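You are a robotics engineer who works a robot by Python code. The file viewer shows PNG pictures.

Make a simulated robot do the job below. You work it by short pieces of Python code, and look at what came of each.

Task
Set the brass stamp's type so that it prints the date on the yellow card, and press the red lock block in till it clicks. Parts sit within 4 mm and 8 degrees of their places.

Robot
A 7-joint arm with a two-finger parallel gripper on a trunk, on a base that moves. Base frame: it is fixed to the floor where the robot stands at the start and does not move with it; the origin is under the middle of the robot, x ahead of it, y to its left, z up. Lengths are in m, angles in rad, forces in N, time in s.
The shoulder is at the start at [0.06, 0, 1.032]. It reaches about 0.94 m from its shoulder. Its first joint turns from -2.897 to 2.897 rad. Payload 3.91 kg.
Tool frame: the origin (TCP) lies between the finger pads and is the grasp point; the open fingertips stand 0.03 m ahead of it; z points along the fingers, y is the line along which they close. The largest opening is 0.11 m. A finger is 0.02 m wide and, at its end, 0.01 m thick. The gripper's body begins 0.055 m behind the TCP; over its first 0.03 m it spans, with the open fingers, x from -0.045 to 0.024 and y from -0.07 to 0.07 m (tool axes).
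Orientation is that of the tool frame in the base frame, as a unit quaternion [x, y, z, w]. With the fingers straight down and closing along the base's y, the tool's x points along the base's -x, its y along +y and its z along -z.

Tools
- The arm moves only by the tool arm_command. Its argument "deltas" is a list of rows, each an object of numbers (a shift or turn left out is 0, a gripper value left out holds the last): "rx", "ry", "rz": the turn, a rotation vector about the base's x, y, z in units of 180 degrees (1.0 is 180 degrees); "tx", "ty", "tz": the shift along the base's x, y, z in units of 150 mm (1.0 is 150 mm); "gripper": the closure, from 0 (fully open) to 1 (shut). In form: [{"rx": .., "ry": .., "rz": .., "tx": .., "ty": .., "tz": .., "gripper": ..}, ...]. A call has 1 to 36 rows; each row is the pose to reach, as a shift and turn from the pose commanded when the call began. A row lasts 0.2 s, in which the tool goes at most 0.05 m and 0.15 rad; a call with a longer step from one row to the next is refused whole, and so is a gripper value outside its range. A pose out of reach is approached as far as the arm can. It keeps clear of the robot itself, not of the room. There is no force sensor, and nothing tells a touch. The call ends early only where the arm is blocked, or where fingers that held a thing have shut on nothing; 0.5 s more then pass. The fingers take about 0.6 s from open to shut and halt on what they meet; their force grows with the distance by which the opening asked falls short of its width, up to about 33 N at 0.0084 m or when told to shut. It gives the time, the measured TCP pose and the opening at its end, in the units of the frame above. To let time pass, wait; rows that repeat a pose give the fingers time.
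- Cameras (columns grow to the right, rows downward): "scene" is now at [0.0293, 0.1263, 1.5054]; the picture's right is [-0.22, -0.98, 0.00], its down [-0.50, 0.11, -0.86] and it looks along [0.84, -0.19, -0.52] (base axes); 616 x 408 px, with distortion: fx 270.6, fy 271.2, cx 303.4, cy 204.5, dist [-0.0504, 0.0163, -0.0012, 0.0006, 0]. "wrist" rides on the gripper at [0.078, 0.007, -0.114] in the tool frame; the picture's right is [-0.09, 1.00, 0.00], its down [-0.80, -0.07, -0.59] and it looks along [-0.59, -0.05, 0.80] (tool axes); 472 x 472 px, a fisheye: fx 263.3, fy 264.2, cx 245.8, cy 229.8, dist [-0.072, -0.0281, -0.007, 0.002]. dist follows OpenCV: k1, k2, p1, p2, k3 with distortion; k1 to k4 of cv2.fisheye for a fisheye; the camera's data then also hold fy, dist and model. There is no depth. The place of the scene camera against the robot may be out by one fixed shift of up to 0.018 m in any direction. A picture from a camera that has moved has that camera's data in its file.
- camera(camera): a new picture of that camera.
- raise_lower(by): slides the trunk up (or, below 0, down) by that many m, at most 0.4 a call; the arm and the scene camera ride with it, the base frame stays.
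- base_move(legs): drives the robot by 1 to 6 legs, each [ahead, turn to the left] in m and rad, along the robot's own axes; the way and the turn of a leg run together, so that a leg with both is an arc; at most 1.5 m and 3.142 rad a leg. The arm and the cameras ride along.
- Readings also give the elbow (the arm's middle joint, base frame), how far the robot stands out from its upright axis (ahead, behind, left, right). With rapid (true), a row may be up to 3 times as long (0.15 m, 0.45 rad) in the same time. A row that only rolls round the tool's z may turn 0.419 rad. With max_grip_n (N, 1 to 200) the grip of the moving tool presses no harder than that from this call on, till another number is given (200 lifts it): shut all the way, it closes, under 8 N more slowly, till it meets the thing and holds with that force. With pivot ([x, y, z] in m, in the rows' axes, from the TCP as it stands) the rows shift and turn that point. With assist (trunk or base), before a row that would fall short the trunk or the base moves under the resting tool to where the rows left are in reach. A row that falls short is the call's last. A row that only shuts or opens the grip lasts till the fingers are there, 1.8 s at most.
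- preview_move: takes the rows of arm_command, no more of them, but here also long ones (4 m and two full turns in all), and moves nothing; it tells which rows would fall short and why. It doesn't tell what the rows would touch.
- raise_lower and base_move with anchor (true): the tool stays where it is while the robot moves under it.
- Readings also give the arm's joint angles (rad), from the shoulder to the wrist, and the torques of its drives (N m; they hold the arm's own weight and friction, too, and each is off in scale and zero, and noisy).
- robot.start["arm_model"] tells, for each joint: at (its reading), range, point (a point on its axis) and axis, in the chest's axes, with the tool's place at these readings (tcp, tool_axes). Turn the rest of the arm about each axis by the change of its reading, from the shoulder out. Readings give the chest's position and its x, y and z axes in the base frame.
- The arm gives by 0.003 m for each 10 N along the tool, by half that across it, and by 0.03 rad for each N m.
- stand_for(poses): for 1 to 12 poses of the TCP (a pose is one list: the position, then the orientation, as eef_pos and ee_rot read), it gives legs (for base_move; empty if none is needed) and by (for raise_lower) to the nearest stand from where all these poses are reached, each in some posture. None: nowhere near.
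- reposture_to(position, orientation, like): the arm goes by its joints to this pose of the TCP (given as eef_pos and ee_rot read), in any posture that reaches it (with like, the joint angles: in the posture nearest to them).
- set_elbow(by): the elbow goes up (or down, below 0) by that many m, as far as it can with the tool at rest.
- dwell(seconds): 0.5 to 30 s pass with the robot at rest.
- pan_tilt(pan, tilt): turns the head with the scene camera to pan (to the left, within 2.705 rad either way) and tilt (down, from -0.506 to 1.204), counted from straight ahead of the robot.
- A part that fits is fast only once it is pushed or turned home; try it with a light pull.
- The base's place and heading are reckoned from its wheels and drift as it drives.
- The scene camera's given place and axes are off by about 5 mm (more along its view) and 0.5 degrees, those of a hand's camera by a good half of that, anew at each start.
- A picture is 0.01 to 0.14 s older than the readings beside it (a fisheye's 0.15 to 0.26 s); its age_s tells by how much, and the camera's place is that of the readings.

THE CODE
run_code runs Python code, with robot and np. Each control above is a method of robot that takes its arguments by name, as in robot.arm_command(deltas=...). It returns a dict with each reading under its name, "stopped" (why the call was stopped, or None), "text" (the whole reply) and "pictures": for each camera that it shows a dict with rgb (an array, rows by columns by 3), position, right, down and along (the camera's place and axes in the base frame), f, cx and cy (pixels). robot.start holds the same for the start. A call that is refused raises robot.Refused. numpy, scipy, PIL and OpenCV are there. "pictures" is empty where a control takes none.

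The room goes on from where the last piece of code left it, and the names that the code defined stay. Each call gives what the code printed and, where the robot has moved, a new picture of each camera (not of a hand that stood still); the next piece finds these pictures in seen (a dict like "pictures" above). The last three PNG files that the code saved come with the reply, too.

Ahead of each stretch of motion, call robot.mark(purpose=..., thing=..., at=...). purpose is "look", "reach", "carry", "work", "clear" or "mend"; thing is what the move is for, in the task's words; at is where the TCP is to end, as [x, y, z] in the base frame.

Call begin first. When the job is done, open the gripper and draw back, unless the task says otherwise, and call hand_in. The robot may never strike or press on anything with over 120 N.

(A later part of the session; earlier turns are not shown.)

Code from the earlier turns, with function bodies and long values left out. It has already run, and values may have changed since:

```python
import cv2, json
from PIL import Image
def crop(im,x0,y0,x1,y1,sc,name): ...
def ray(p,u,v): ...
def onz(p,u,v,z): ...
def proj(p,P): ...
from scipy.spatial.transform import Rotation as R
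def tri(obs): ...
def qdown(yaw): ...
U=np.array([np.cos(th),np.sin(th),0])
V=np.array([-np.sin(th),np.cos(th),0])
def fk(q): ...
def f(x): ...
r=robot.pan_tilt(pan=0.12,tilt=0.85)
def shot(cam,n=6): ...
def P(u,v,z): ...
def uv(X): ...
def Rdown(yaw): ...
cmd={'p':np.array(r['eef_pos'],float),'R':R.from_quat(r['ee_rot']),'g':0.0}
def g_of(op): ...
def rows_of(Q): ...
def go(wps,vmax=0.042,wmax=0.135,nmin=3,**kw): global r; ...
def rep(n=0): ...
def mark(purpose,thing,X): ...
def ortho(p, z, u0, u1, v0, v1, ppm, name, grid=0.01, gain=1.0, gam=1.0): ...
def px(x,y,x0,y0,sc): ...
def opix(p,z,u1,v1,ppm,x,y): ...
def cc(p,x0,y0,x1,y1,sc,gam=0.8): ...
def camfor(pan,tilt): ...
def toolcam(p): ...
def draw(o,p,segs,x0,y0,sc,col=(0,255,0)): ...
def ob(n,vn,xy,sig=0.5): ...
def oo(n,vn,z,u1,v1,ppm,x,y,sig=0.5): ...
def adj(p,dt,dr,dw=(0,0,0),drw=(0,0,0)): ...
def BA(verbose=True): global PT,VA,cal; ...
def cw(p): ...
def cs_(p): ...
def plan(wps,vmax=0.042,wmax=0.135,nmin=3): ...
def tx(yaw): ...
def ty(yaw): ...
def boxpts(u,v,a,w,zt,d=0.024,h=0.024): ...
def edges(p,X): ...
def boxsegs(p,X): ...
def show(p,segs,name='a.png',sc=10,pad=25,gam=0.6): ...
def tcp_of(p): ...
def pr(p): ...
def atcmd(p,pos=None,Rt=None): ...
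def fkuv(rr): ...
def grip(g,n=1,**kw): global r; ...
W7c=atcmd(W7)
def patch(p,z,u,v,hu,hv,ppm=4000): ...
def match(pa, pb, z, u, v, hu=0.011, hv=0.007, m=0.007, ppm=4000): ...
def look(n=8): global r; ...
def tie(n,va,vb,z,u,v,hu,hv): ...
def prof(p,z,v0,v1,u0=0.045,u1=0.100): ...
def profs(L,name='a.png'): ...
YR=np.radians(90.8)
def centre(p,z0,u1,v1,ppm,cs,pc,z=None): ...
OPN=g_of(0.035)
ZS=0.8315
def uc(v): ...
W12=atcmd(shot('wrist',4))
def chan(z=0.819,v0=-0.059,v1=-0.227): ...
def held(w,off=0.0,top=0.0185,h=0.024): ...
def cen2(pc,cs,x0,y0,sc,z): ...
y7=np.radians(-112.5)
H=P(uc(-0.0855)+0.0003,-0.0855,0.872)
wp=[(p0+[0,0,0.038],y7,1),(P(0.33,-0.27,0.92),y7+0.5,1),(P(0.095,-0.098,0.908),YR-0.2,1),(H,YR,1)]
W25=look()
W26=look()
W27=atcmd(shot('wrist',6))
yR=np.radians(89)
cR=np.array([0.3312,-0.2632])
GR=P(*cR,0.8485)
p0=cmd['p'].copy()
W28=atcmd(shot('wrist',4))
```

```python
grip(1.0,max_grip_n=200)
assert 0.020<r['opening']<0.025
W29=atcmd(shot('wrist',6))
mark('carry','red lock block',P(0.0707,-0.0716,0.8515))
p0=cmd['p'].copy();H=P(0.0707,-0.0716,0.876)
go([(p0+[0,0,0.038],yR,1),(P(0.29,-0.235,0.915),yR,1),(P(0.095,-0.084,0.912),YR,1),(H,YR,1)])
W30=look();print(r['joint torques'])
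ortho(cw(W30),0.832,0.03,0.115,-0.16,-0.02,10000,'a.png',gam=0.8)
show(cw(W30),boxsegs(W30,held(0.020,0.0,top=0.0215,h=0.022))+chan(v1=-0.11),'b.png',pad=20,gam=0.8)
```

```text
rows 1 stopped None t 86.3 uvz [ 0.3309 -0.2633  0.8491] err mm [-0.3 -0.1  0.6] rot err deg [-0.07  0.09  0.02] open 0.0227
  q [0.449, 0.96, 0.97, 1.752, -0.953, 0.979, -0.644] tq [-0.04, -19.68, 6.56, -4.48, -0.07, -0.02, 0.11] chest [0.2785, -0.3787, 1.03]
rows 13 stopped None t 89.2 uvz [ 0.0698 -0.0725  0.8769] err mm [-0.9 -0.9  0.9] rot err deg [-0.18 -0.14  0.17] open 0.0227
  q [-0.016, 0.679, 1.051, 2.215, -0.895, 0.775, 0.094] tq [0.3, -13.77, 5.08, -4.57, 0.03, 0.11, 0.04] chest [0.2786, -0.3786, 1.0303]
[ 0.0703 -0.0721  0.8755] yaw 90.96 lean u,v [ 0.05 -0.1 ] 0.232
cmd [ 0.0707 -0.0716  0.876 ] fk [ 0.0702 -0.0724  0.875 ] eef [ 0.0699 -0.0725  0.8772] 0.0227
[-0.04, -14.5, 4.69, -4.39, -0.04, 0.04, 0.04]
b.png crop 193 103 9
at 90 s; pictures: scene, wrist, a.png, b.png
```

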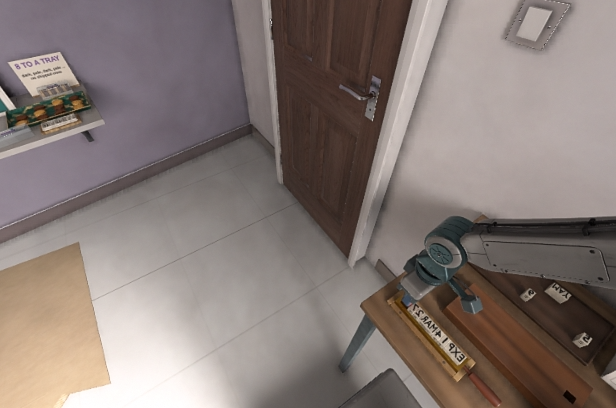

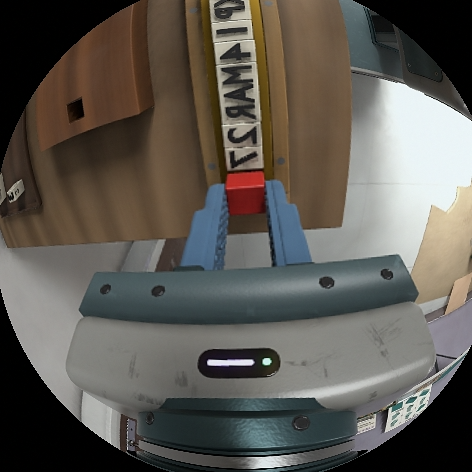

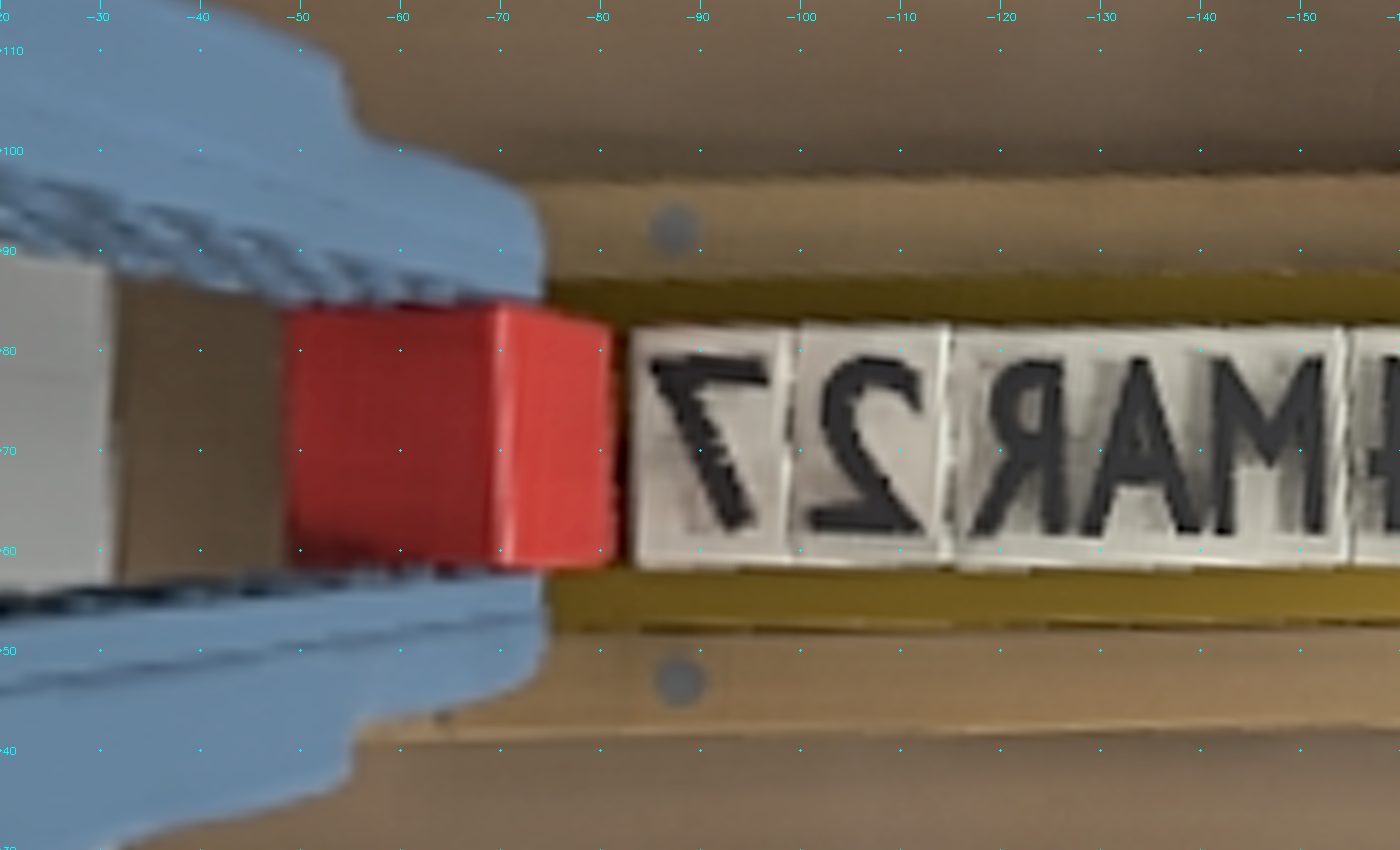

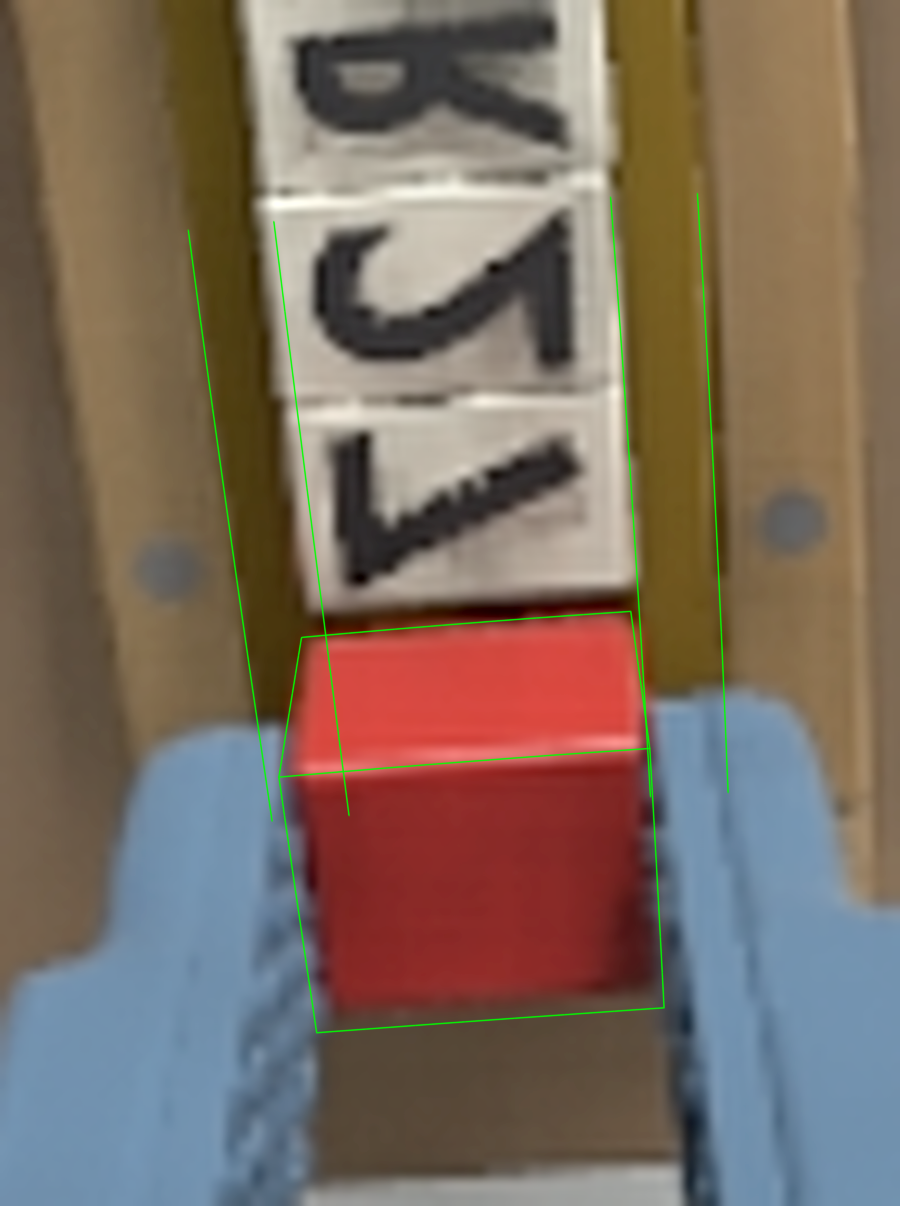

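```python
tq0=np.array([-0.1,-14.4,4.45,-4.0,0,0.03,0.05])
def force(rr):
    q=np.array(rr['joint angles']);a=fk(q)[0]
    J=np.stack([(fk(q+1e-5*np.eye(7)[i])[0]-a)/1e-5 for i in range(7)],1)
    F=np.linalg.lstsq(J.T,np.array(rr['joint torques'])-tq0,rcond=None)[0];print('force by the hand (u,v,z)',F.round(1));return F
mark('work','red lock block',P(0.0705,-0.0717,0.8515))
go([(P(0.0705,-0.0717,0.866),YR,1),(P(0.0705,-0.0717,0.8510),YR,1)],vmax=0.006)
force(r)
W31=look();force(r)
ortho(cw(W31),ZS,0.03,0.115,-0.16,-0.02,10000,'a.png',gam=0.8)
show(cw(W31),boxsegs(W31,held(0.020,0.0,top=0.0215,h=0.022))+chan(v1=-0.11),'b.png',pad=20,gam=0.8)
```

```text
rows 8 stopped None t 91.3 uvz [ 0.0704 -0.0706  0.8522] err mm [-0.1  1.1  1.2] rot err deg [-0.02 -0.16  0.17] open 0.0227
  q [-0.068, 0.714, 0.983, 2.22, -0.958, 0.728, 0.141] tq [1.03, -13.01, 2.68, -3.41, -0.26, 0.31, 0.05] chest [0.2783, -0.3787, 1.0304]
force by the hand (u,v,z) [ 2.  -1.2 -6. ]
[ 0.0707 -0.0703  0.8528] yaw 91.01 lean u,v [-0.01  0.03] 0.241
cmd [ 0.0705 -0.0717  0.851 ] fk [ 0.0703 -0.0713  0.8525] eef [ 0.0705 -0.0708  0.8523] 0.0227
force by the hand (u,v,z) [ 1.3 -2.  -2.6]
b.png crop 188 113 10
at 92 s; pictures: scene, wrist, a.png, b.png
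```

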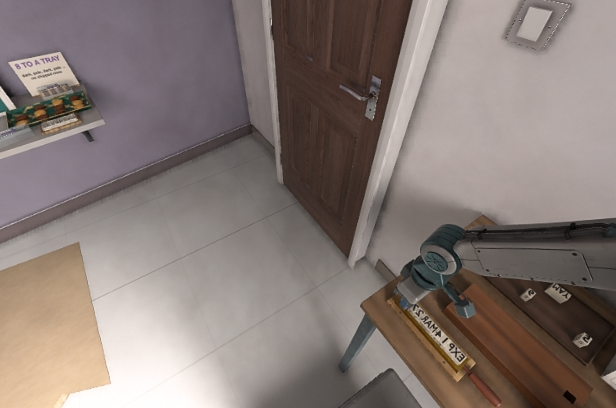

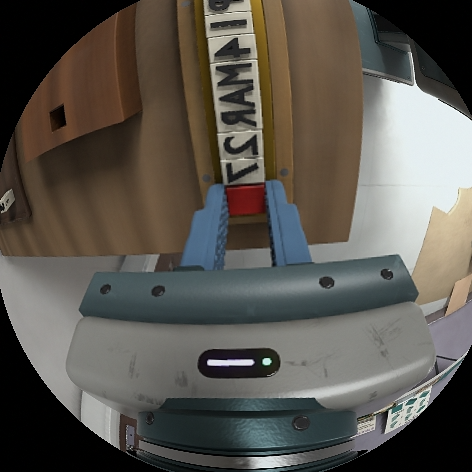

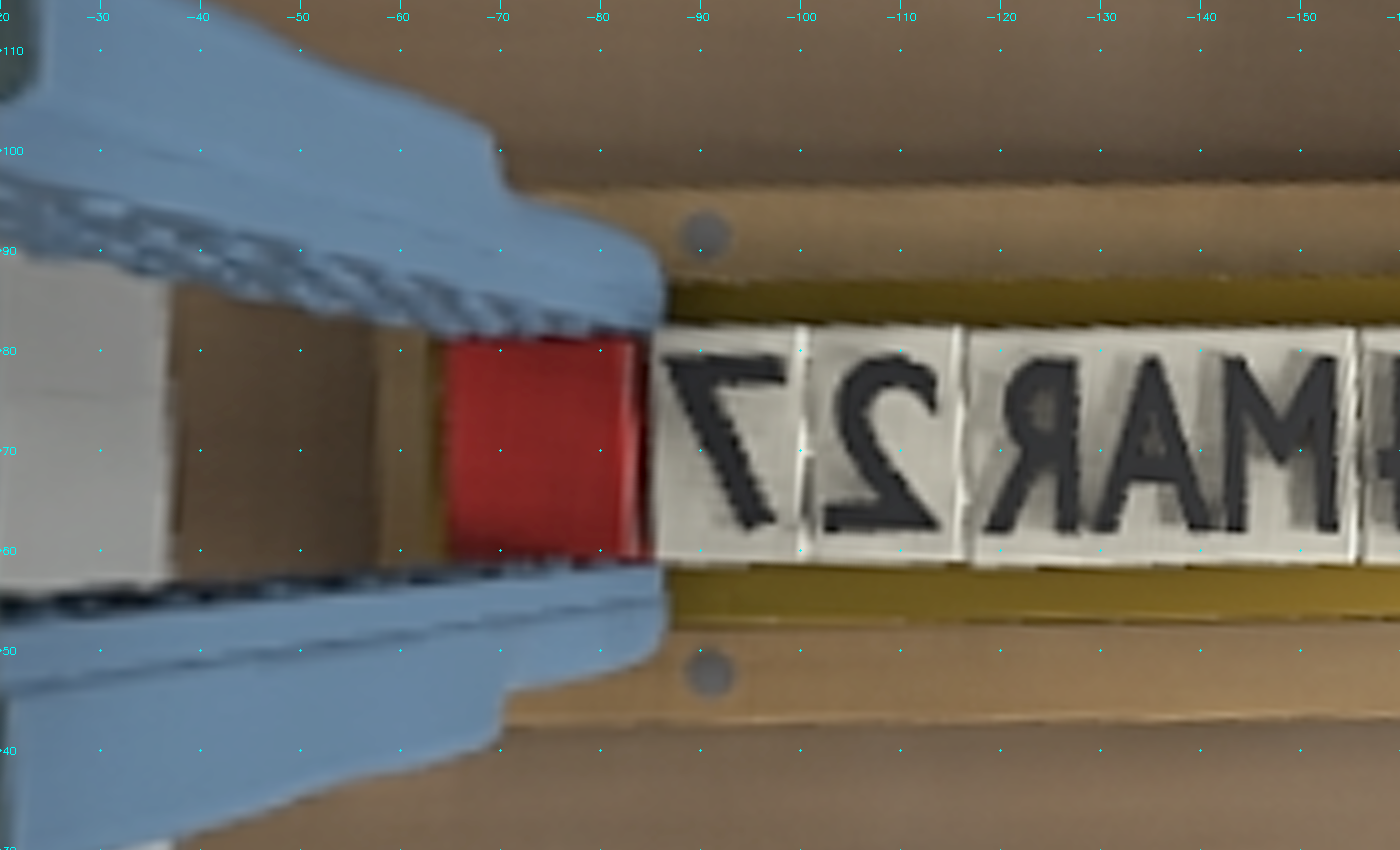

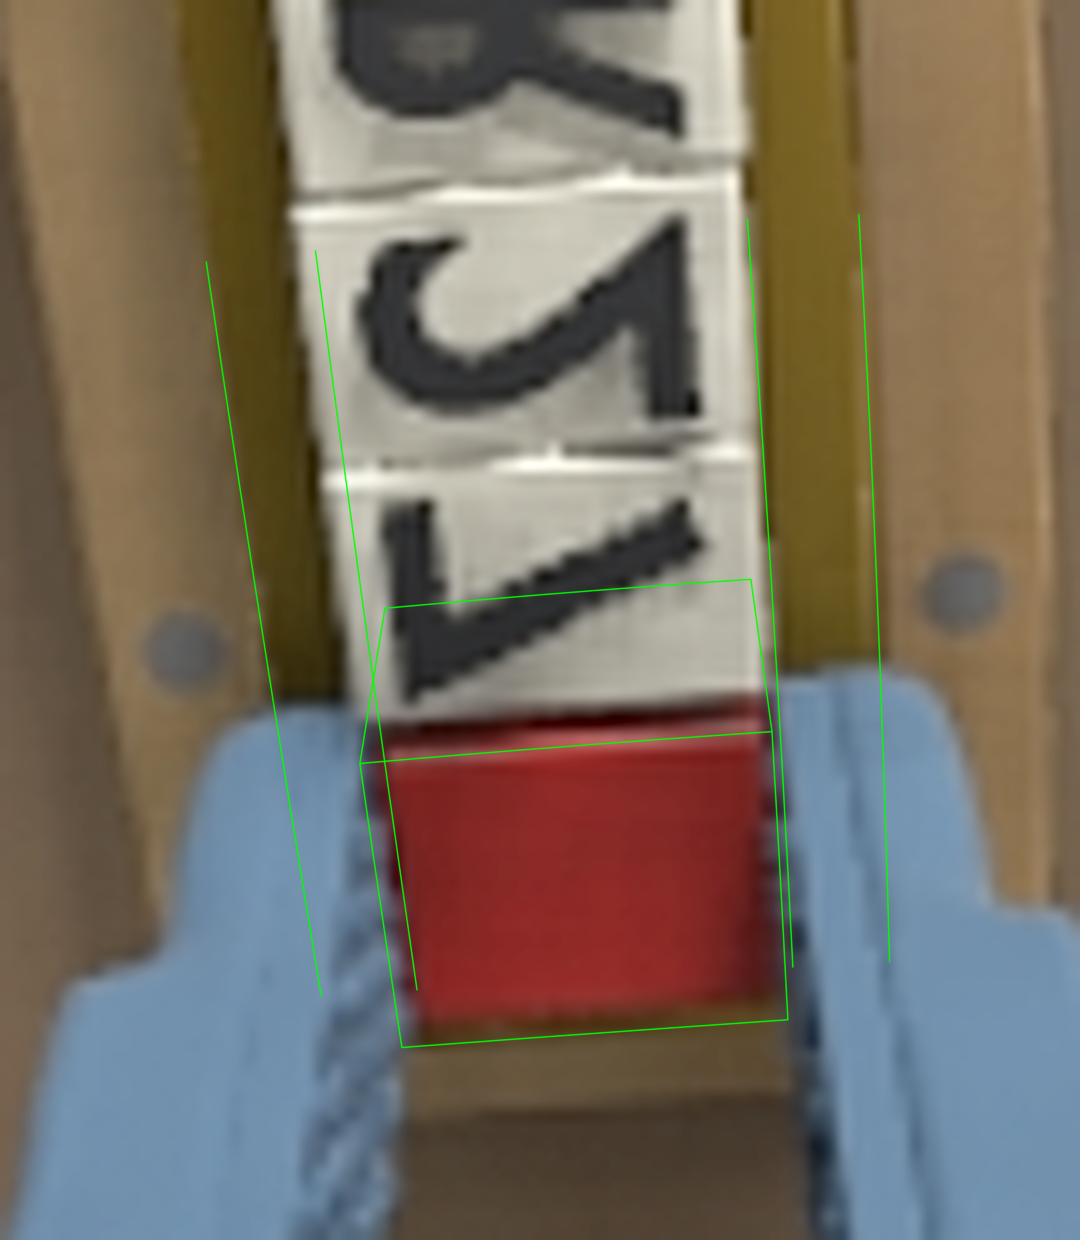

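```python
go([(P(0.0705,-0.0708,0.8440),YR,1)],vmax=0.003)
force(r)
W32=look();force(r)
ortho(cw(atcmd(W32['raw'],P(0.0705,-0.0717,0.851))),ZS,0.03,0.115,-0.16,-0.02,10000,'a.png',gam=0.8)
show(cw(W32),boxsegs(W32,held(0.020,0.0,top=0.0215,h=0.022))+chan(v1=-0.11),'b.png',pad=20,gam=0.8)
```

```text
rows 6 stopped None t 93.1 uvz [ 0.0704 -0.0706  0.8522] err mm [-0.1  0.2  8.2] rot err deg [-0.02 -0.16  0.17] open 0.0227
  q [-0.073, 0.716, 0.979, 2.218, -0.958, 0.73, 0.141] tq [0.12, -8.67, 0.73, -0.81, -0.14, -0.24, 0.06] chest [0.2779, -0.3804, 1.0323]
force by the hand (u,v,z) [  0.4   0.5 -21.1]
[ 0.0696 -0.0714  0.8523] yaw 91.03 lean u,v [ 0.35 -0.12] 0.235
cmd [ 0.0705 -0.0708  0.844 ] fk [ 0.0705 -0.0725  0.8539] eef [ 0.0703 -0.0706  0.8522] 0.0227
force by the hand (u,v,z) [ -1.    1.6 -23.3]
b.png crop 186 115 10
at 94 s; pictures: scene, wrist, a.png, b.png
```

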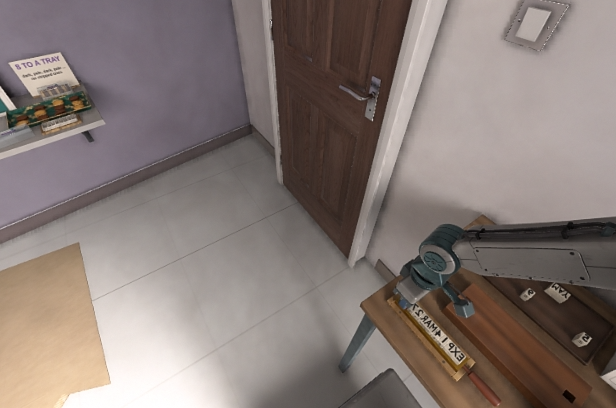

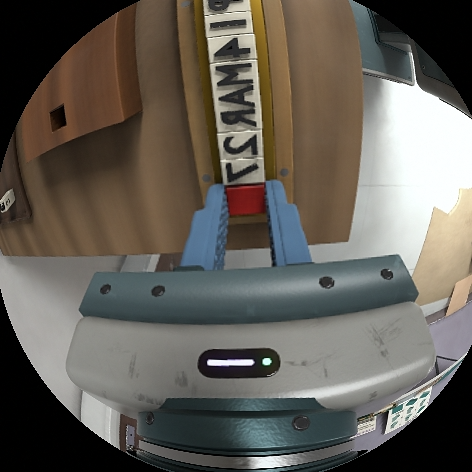

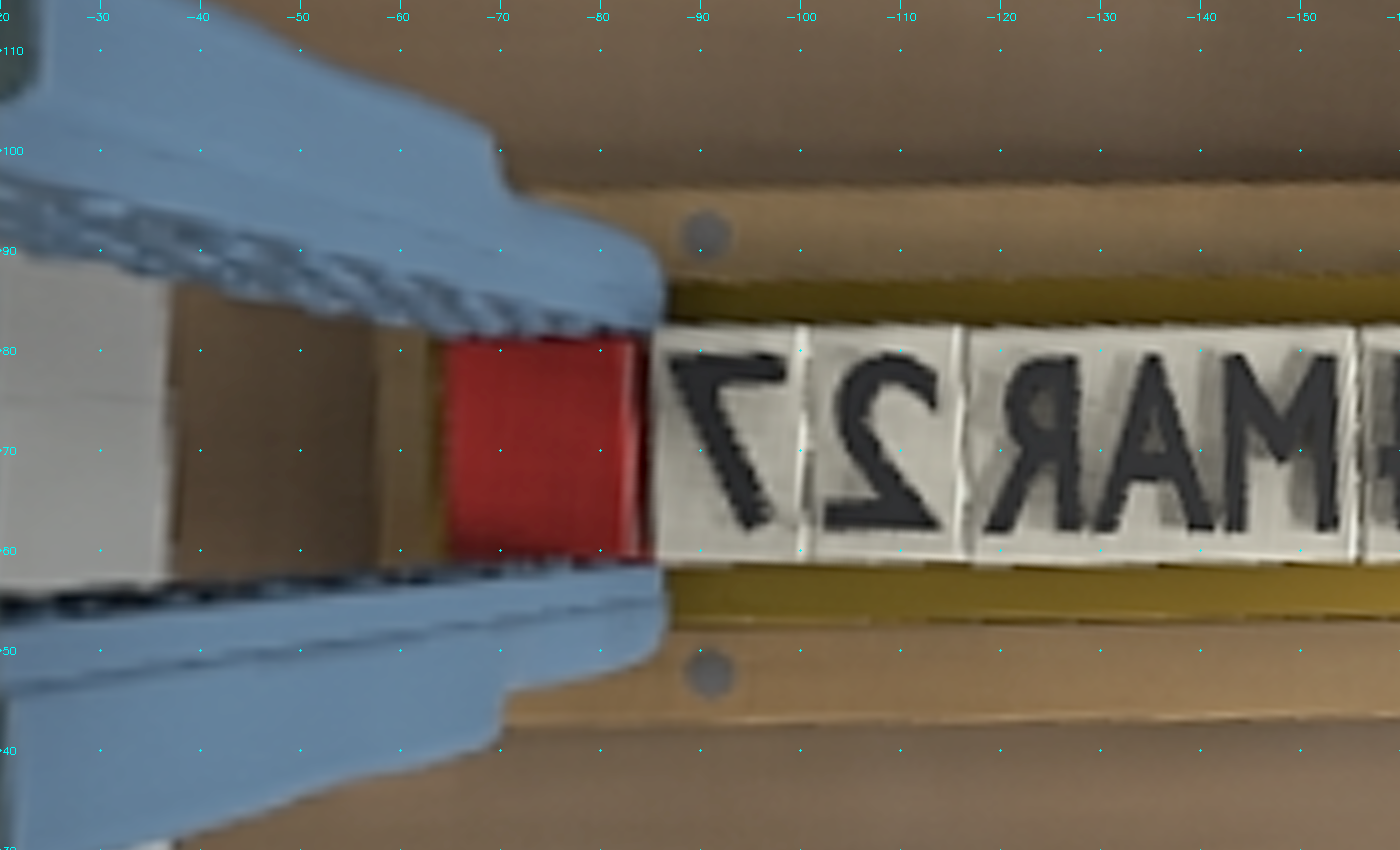

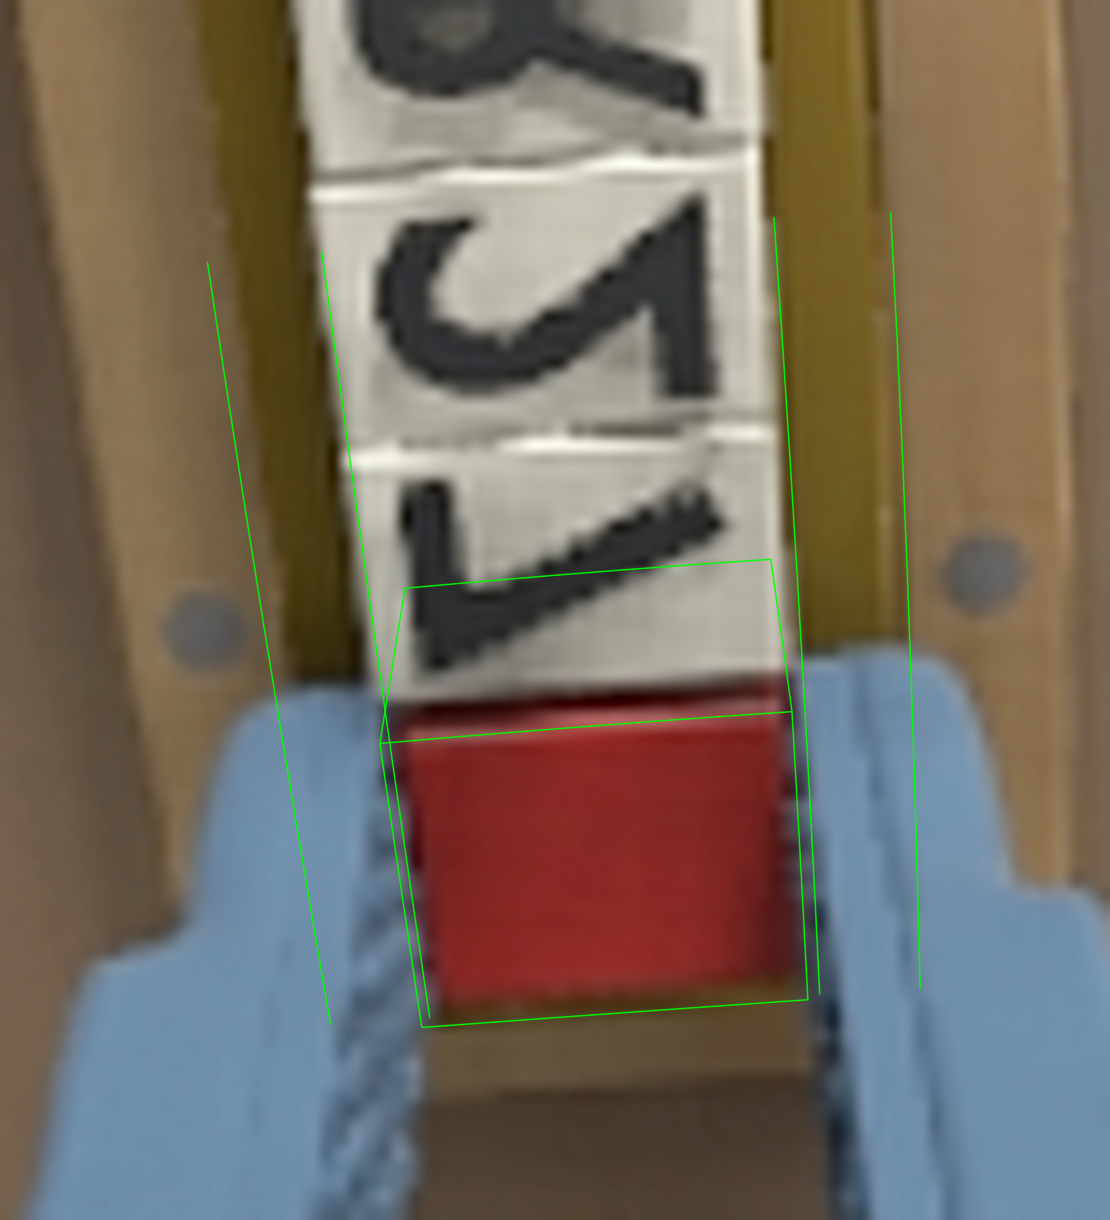

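```python
go([(P(0.0705,-0.0706,0.8540),YR,1)],vmax=0.004)
force(r)
W33=look();force(r)
ref=lambda w:cw(atcmd(w['raw'],P(0.0705,-0.0705,0.8517)))
for n,u,v,hu,hv in (('7',.0705,-.092,.011,.006),('MAR',.071,-.135,.011,.018),('screw',.0478,-.090,.004,.004),('block',.17,-.155,.02,.02)):
    print(n,(match(ref(W31),ref(W33),ZS,u,v,hu,hv,m=0.003)[0]*1000).round(2))
ortho(cw(atcmd(W33['raw'],P(0.0705,-0.0717,0.851))),ZS,0.03,0.115,-0.16,-0.02,10000,'a.png',gam=0.8)
```

```text
rows 6 stopped None t 95.3 uvz [ 0.0718 -0.0701  0.8554] err mm [1.3 0.5 1.4] rot err deg [-0.02 -0.16 -0.15] open 0.0227
  q [-0.07, 0.709, 0.983, 2.218, -0.951, 0.73, 0.14] tq [0.12, -14.02, 4.81, -4.32, 0.04, 0.13, 0.06] chest [0.2776, -0.3787, 1.0309]
force by the hand (u,v,z) [ 0.3  0.7 -0.6]
[ 0.0703 -0.0705  0.853 ] yaw 90.86 lean u,v [ 0.14 -0.04] 0.211
cmd [ 0.0705 -0.0706  0.854 ] fk [ 0.0699 -0.0702  0.8542] eef [ 0.0717 -0.0702  0.855 ] 0.0227
force by the hand (u,v,z) [-0.3 -0.2  0.3]
7 [-0.18 -0.58]
MAR [-0.24 -0.17]
screw [-0.55 -1.33]
block [-2.11 -0.25]
at 96 s; pictures: scene, wrist, a.png
```

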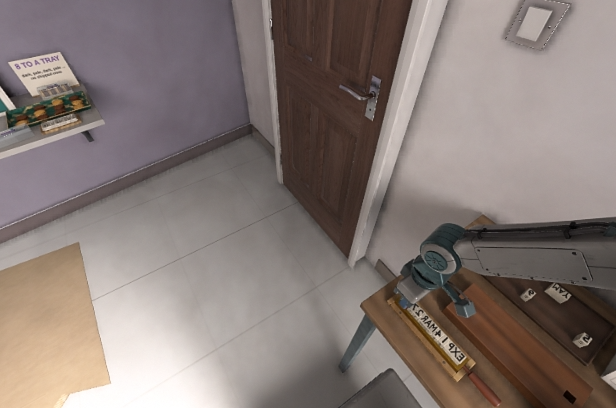

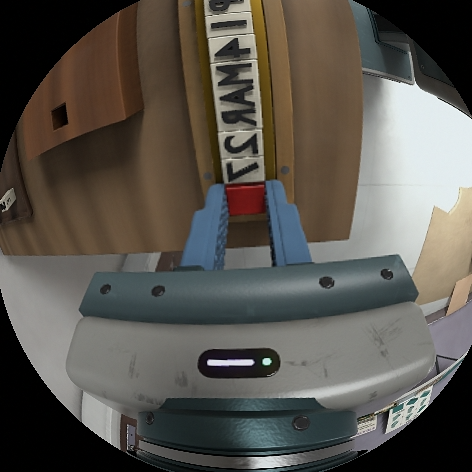

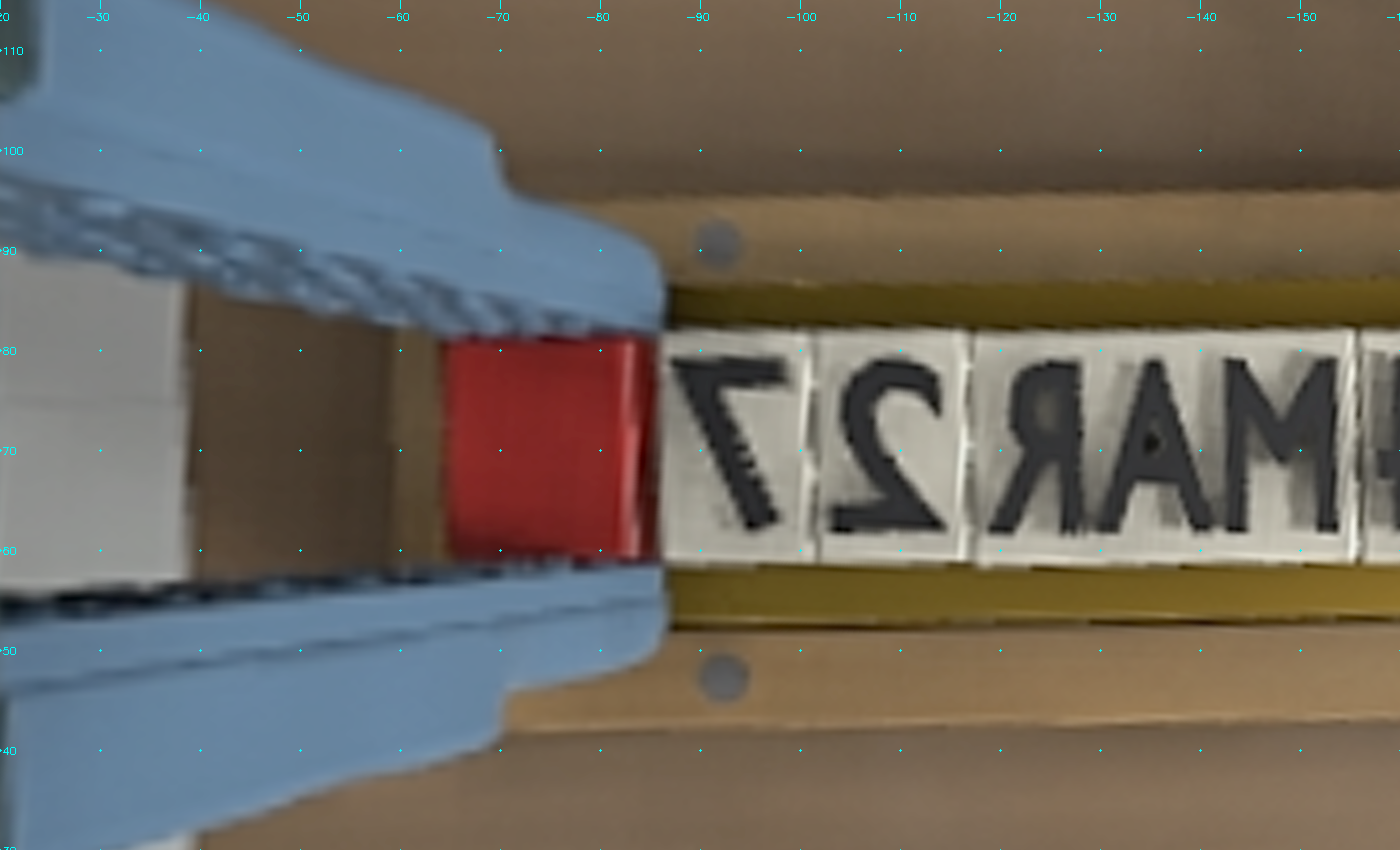

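```python
W33b=shot('wrist',20)
Image.fromarray(np.hstack([cc(w,195,120,300,235,6,0.6) for w in (W32,W33b)])).save('a.png')
a_=ref(W32);b_=cw(atcmd(W33b,P(0.0705,-0.0705,0.8517)))
stat=[('sFL',.045,-.079,.8085,.005,.005),('sBL',.096,-.079,.8085,.005,.005),('hole',.198,-.142,.828,.012,.012),('blkFL',.145,-.115,.828,.008,.008),('blkBL',.255,-.115,.828,.008,.008)]
mov=[('7',.0705,-.092,ZS,.010,.006),('2',.0705,-.108,ZS,.010,.006),('MAR',.071,-.135,ZS,.010,.018),('4',.071,-.163,ZS,.010,.006),('1',.0715,-.179,ZS,.010,.006)]
D={}
for n,u,v,z,hu,hv in stat+mov:
    d,c=match(a_,b_,z,u,v,hu,hv,m=0.005);D[n]=(P(u,v,z),proj(b_,P(u+d[0],v+d[1],z))[0]);print(n,(d*1000).round(2),round(float(c),2))
o1=ortho(a_,0.828,0.0,0.28,-0.2,0.0,3500,None,gam=0.6);o2=ortho(b_,0.828,0.0,0.28,-0.2,0.0,3500,None,gam=0.6)
Image.fromarray(np.hstack([o1,o2])).save('b.png')
df=np.clip(128+5*(W33b['rgb'].astype(float)-W32['rgb']),0,255).astype(np.uint8);crop(df,150,0,380,270,4,'c.png')
```

```text
sFL [-0.54 -1.59] 0.97
sBL [-0.84 -1.53] 0.93
hole [-2.09 -0.57] 0.99
blkFL [-1.45 -0.26] 0.98
blkBL [-2.44 -0.22] 0.99
7 [-0.27 -0.51] 0.98
2 [-0.3  -0.45] 0.99
MAR [-0.24 -0.12] 0.98
4 [-0.21  0.2 ] 1.0
1 [-0.27  0.29] 0.99
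at 96 s; pictures: a.png, b.png, c.png
```

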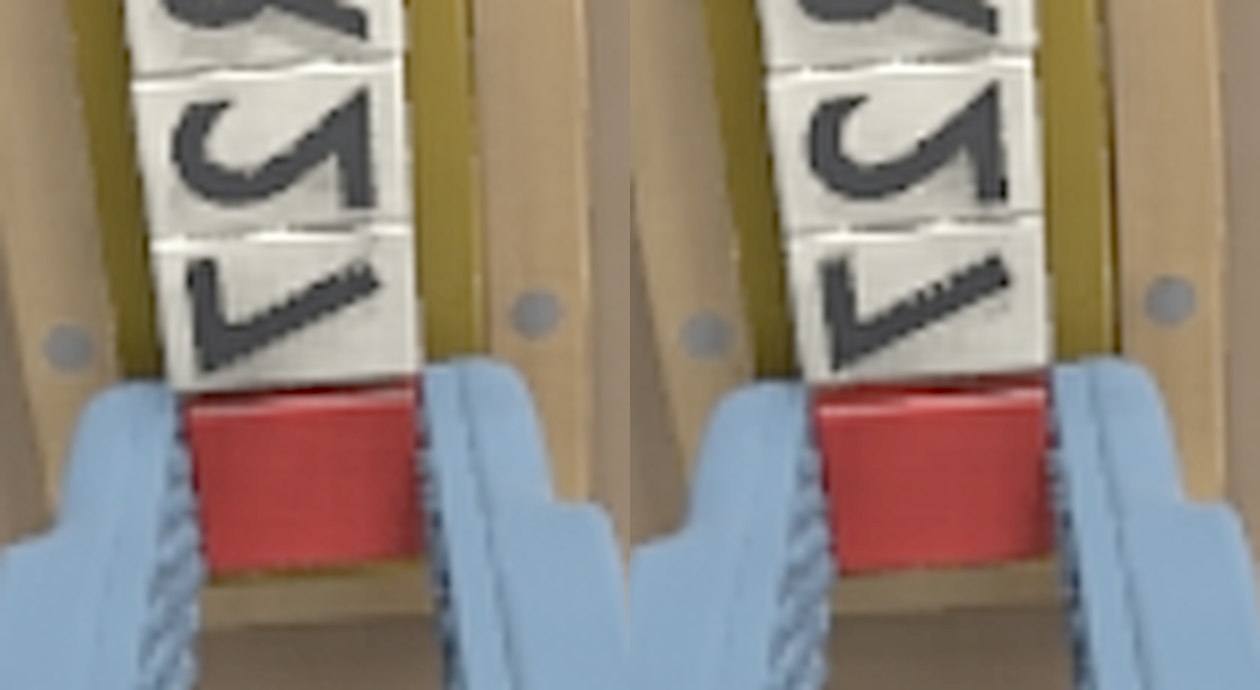

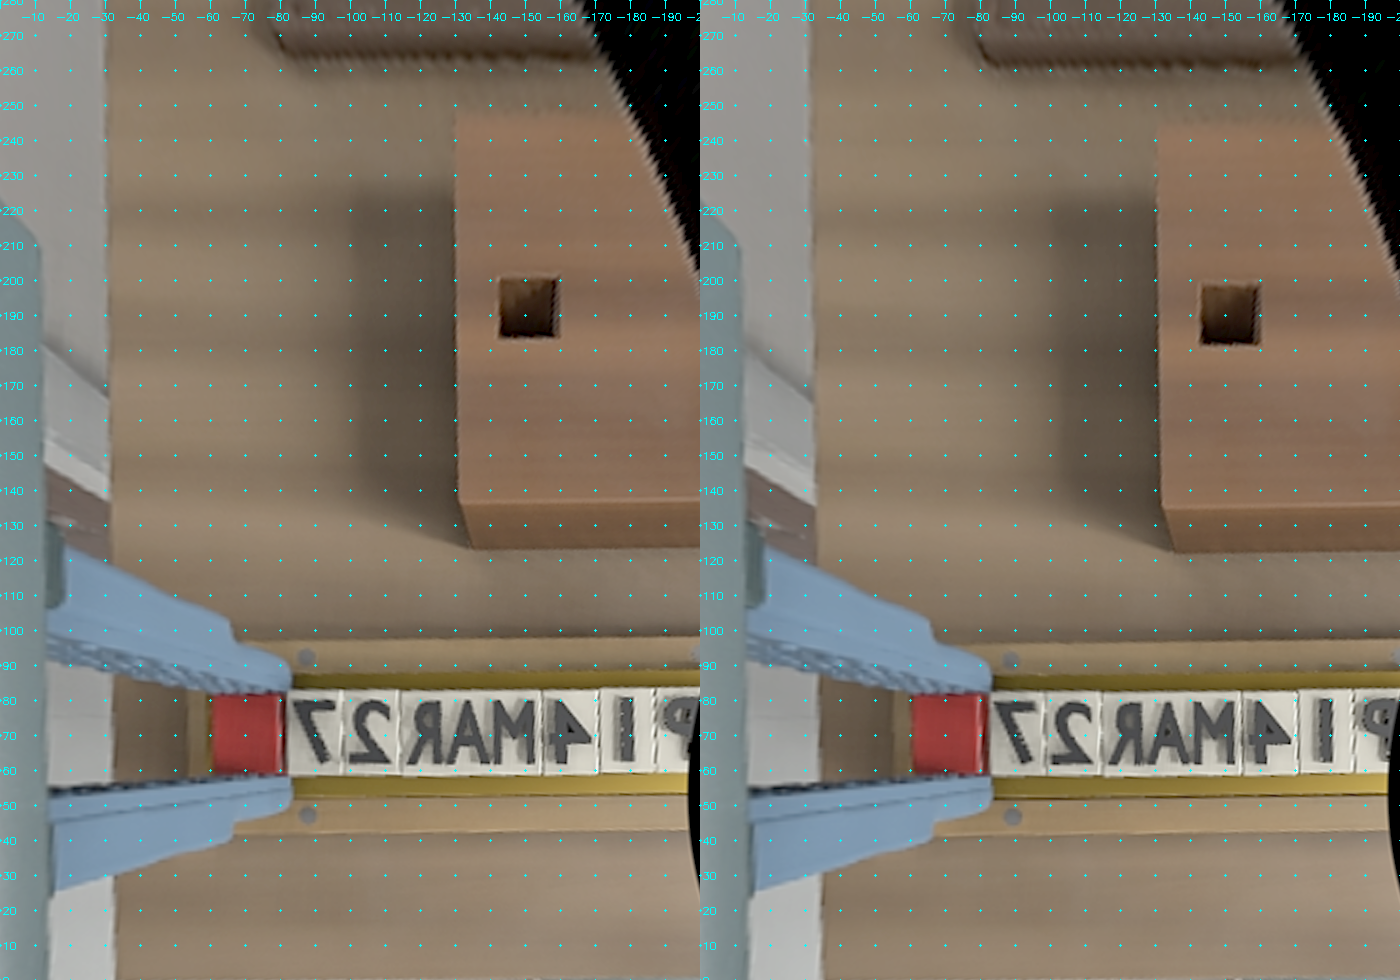

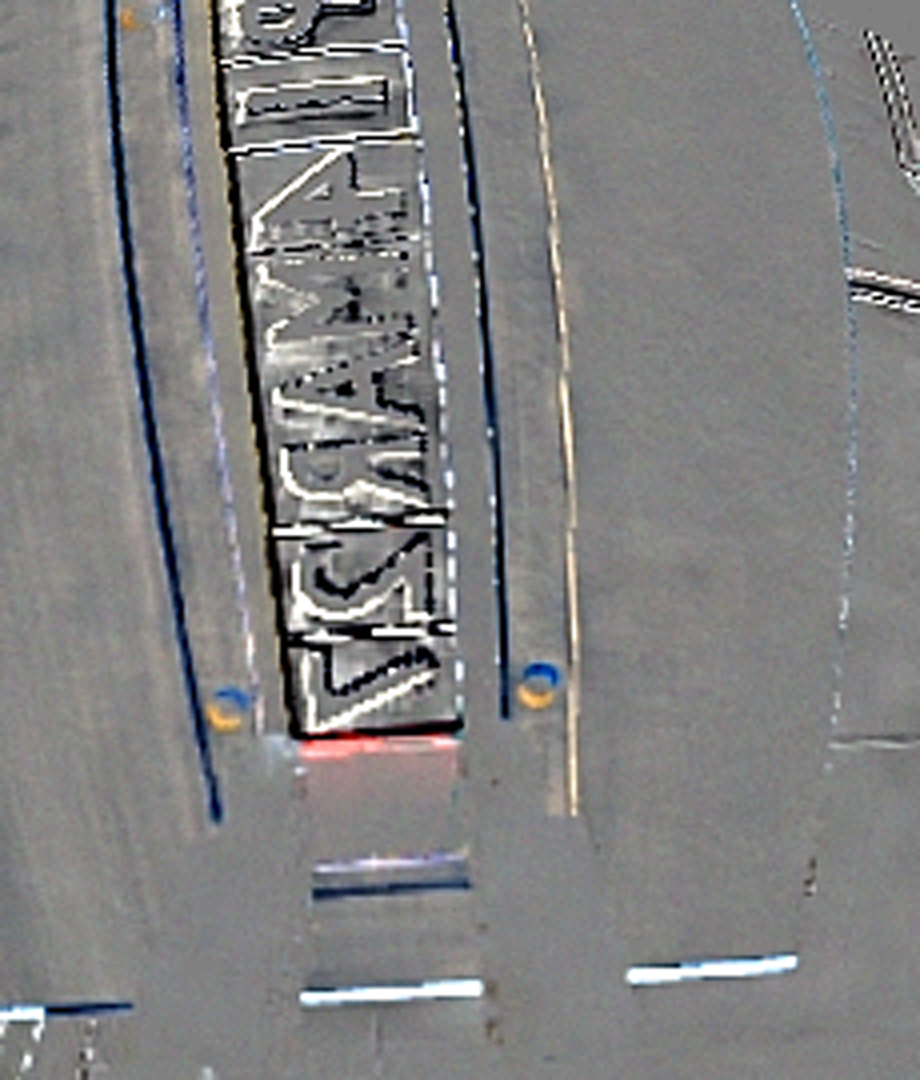

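```python
from scipy.ndimage import map_coordinates
def dense(wa,wb,regions,dof=6):
    ca=ref(wa);Ia,Ib=[cv2.GaussianBlur(w['rgb'].astype(np.float32),(0,0),1.1) for w in (wa,wb)]
    X=np.vstack([np.array([P(u,v,z) for u in np.arange(u0,u1,st) for v in np.arange(v0,v1,st)]) for u0,u1,v0,v1,z,st in regions])
    samp=lambda I,m:np.stack([map_coordinates(I[...,c],[m[:,1],m[:,0]],order=3) for c in range(3)],1).astype(float)
    A=samp(Ia,proj(ca,X));piv=P(0.0705,-0.0705,0.82);B=np.stack([U,V,[0,0,1]],1)
    def res(x):
        Rm=R.from_rotvec(B@np.radians(x[3:6])) if dof==6 else R.identity()
        Y=Rm.inv().apply(X-piv-B@x[:3]/1000)+piv
        return (samp(Ib,proj(ca,Y))*(1+x[6]/100)-A).ravel()
    x=np.zeros(7)
    for it in range(8):
        f0=res(x);J=np.stack([(res(x+0.02*np.eye(7)[i])-f0)/0.02 for i in range(7)],1);x-=np.linalg.lstsq(J,f0,rcond=None)[0]
    print('hand moved (u,v,z mm)',x[:3].round(2),'turned deg',x[3:6].round(2),'rms',res(x).std().round(2))
STAT=[(0.12,0.235,-0.17,-0.125,0.828,0.001),(0.037,0.050,-0.19,-0.074,0.8085,0.0007),(0.093,0.108,-0.19,-0.074,0.8085,0.0007),(-0.012,0.012,-0.17,0.0,0.80,0.001),(0.0,0.035,-0.018,0.003,0.80,0.001),(0.06,0.085,-0.018,0.003,0.80,0.001),(0.14,0.28,-0.018,0.003,0.80,0.001)]
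STAMP=[(0.057,0.085,-0.19,-0.087,ZS,0.0006)]
W33c=atcmd(W33b)
for a,b in ((W31,W32),(W31,W33c),(W32,W33c)):
    print('table');dense(a,b,STAT);print('stamp');dense(a,b,STAMP);dense(a,b,STAMP,3)
```

```text
table
hand moved (u,v,z mm) [ 0.03  0.03 -0.03] turned deg [-0.07 -0.21 -0.1 ] rms 0.99
stamp
hand moved (u,v,z mm) [0.01 0.03 0.03] turned deg [-0.01 -0.34 -0.07] rms 3.28
hand moved (u,v,z mm) [-0.14  0.03  0.03] turned deg [0. 0. 0.] rms 3.44
table
hand moved (u,v,z mm) [0.64 0.59 1.72] turned deg [ 0.02 -0.16 -0.16] rms 1.76
stamp
hand moved (u,v,z mm) [ 0.05 -0.02  1.18] turned deg [-0.3   0.71 -0.11] rms 5.73
hand moved (u,v,z mm) [0.04 0.01 1.43] turned deg [0. 0. 0.] rms 5.95
table
hand moved (u,v,z mm) [0.6  0.52 1.79] turned deg [ 0.09  0.08 -0.04] rms 1.71
stamp
hand moved (u,v,z mm) [ 0.02 -0.05  1.13] turned deg [-0.3   1.21 -0.03] rms 5.93
hand moved (u,v,z mm) [ 0.19 -0.02  1.39] turned deg [0. 0. 0.] rms 5.99
at 96 s; pictures: none, as the robot has not moved
```

```python
go([(P(0.0703,-0.0708,0.8572),YR,1)],vmax=0.003)
W34=look(12);force(r)
print('table');dense(W33c,W34,STAT);print('stamp');dense(W33c,W34,STAMP);dense(W31,W34,STAMP)
Image.fromarray(np.hstack([cc(w,195,120,300,235,6,0.6) for w in (W32,W34)])).save('a.png')
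```

```text
rows 4 stopped None t 96.6 uvz [ 0.0716 -0.0716  0.8591] err mm [ 1.3 -0.8  1.9] rot err deg [-0.02 -0.16 -0.15] open 0.0227
  q [-0.061, 0.702, 0.993, 2.22, -0.941, 0.735, 0.133] tq [-0.34, -14.51, 4.51, -4.24, -0.05, -0.06, 0.1] chest [0.2776, -0.3787, 1.0308]
[ 0.0707 -0.0706  0.8573] yaw 90.78 lean u,v [0.09 0.09] 0.222
cmd [ 0.0703 -0.0708  0.8572] fk [ 0.0701 -0.0707  0.8576] eef [ 0.0716 -0.0715  0.8589] 0.0227
force by the hand (u,v,z) [ 0.1  0.4 -0.1]
table
hand moved (u,v,z mm) [-0.27 -0.37  3.15] turned deg [-0.03 -0.02 -0.05] rms 1.52
stamp
hand moved (u,v,z mm) [-0.31 -0.49  3.12] turned deg [-0.05 -0.09 -0.  ] rms 5.84
hand moved (u,v,z mm) [-0.2  -0.49  4.35] turned deg [-0.33  0.36 -0.11] rms 6.53
at 97 s; pictures: scene, wrist, a.png
```

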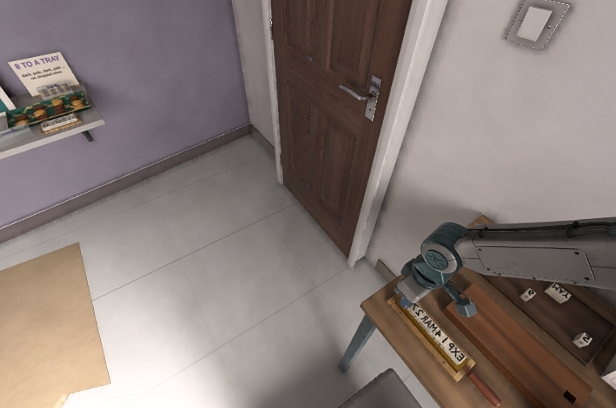

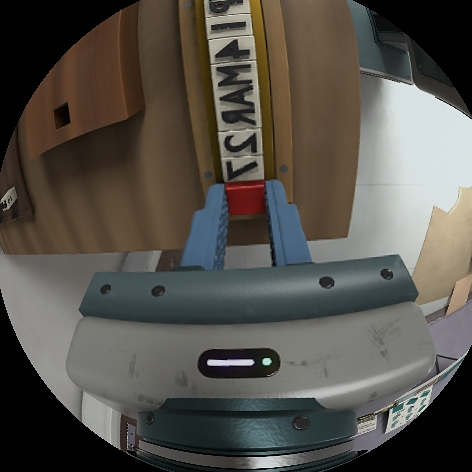

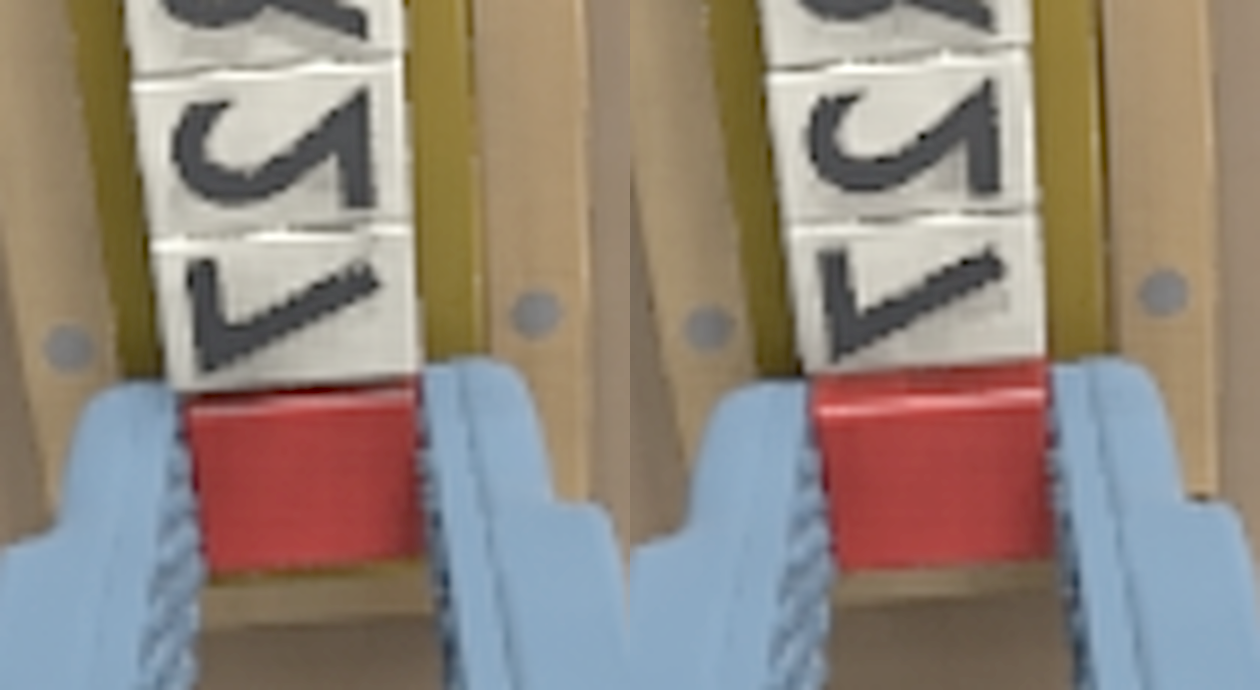

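```python
def dense2(ca,cb,regions,dof=6,x0=None,quiet=False):
    Ia,Ib=[cv2.GaussianBlur(w['rgb'].astype(np.float32),(0,0),1.3) for w in (ca,cb)]
    X=np.vstack([np.array([P(u,v,z) for u in np.arange(u0,u1,st) for v in np.arange(v0,v1,st)]) for u0,u1,v0,v1,z,st in regions])
    samp=lambda I,m:np.stack([map_coordinates(I[...,c],[m[:,1],m[:,0]],order=3) for c in range(3)],1).astype(float)
    A=samp(Ia,proj(ca,X));piv=P(0.0705,-0.0705,0.82);B=np.stack([U,V,[0,0,1]],1)
    def cam(x):
        rv=B@np.radians(x[3:6]) if dof==6 else np.zeros(3)
        return adj(cb,(0,0,0),(0,0,0),R.from_rotvec(rv).apply(cb['position']-piv)+piv+B@x[:3]/1000-cb['position'],rv)
    res=lambda x:(samp(Ib,proj(cam(x),X))*(1+x[6]/100)-A).ravel()
    x=np.zeros(7)
    for it in range(12):
        f0=res(x);J=np.stack([(res(x+0.02*np.eye(7)[i])-f0)/0.02 for i in range(7)],1);x-=np.linalg.lstsq(J,f0,rcond=None)[0]
    return x,cam(x)
STAT2=[(a,b,max(c,-0.18),d,z,st) for a,b,c,d,z,st in STAT if not (a==0.06)]
STAMP2=[(0.057,0.085,-0.185,-0.10,ZS,0.0006)]
base=cw(W34)
for n,w in (('W27',W27),('W30',W30),('W31',W31),('W32',atcmd(W32['raw'],P(0.0705,-0.0705,0.852))),('W33',atcmd(W33b,P(0.0705,-0.0706,0.854)))):
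    x,c=dense2(base,cw(w),STAT2);y,_=dense2(base,c,STAMP2,3)
    print(n,'tcp',(uv(tcp_of(w)[0])*1000+x[:3]).round(2),'stamp against W34',(-y[:3]).round(2))
Image.fromarray(np.hstack([cc(w,185,0,305,190,4,0.6) for w in (W30,W32,W34)])).save('a.png')
```

```text
W27 tcp [ 72.4  -84.34 850.25] stamp against W34 [-0.2   3.29  0.15]
W30 tcp [ 70.38 -72.05 875.27] stamp against W34 [-0.35 -0.69  0.06]
W31 tcp [ 69.94 -70.94 852.2 ] stamp against W34 [-0.41 -0.62 -0.11]
W32 tcp [ 69.98 -70.88 852.14] stamp against W34 [-0.41 -0.58 -0.17]
W33 tcp [ 70.56 -70.45 854.02] stamp against W34 [ 0.01 -0.15  0.05]
at 97 s; pictures: a.png
```

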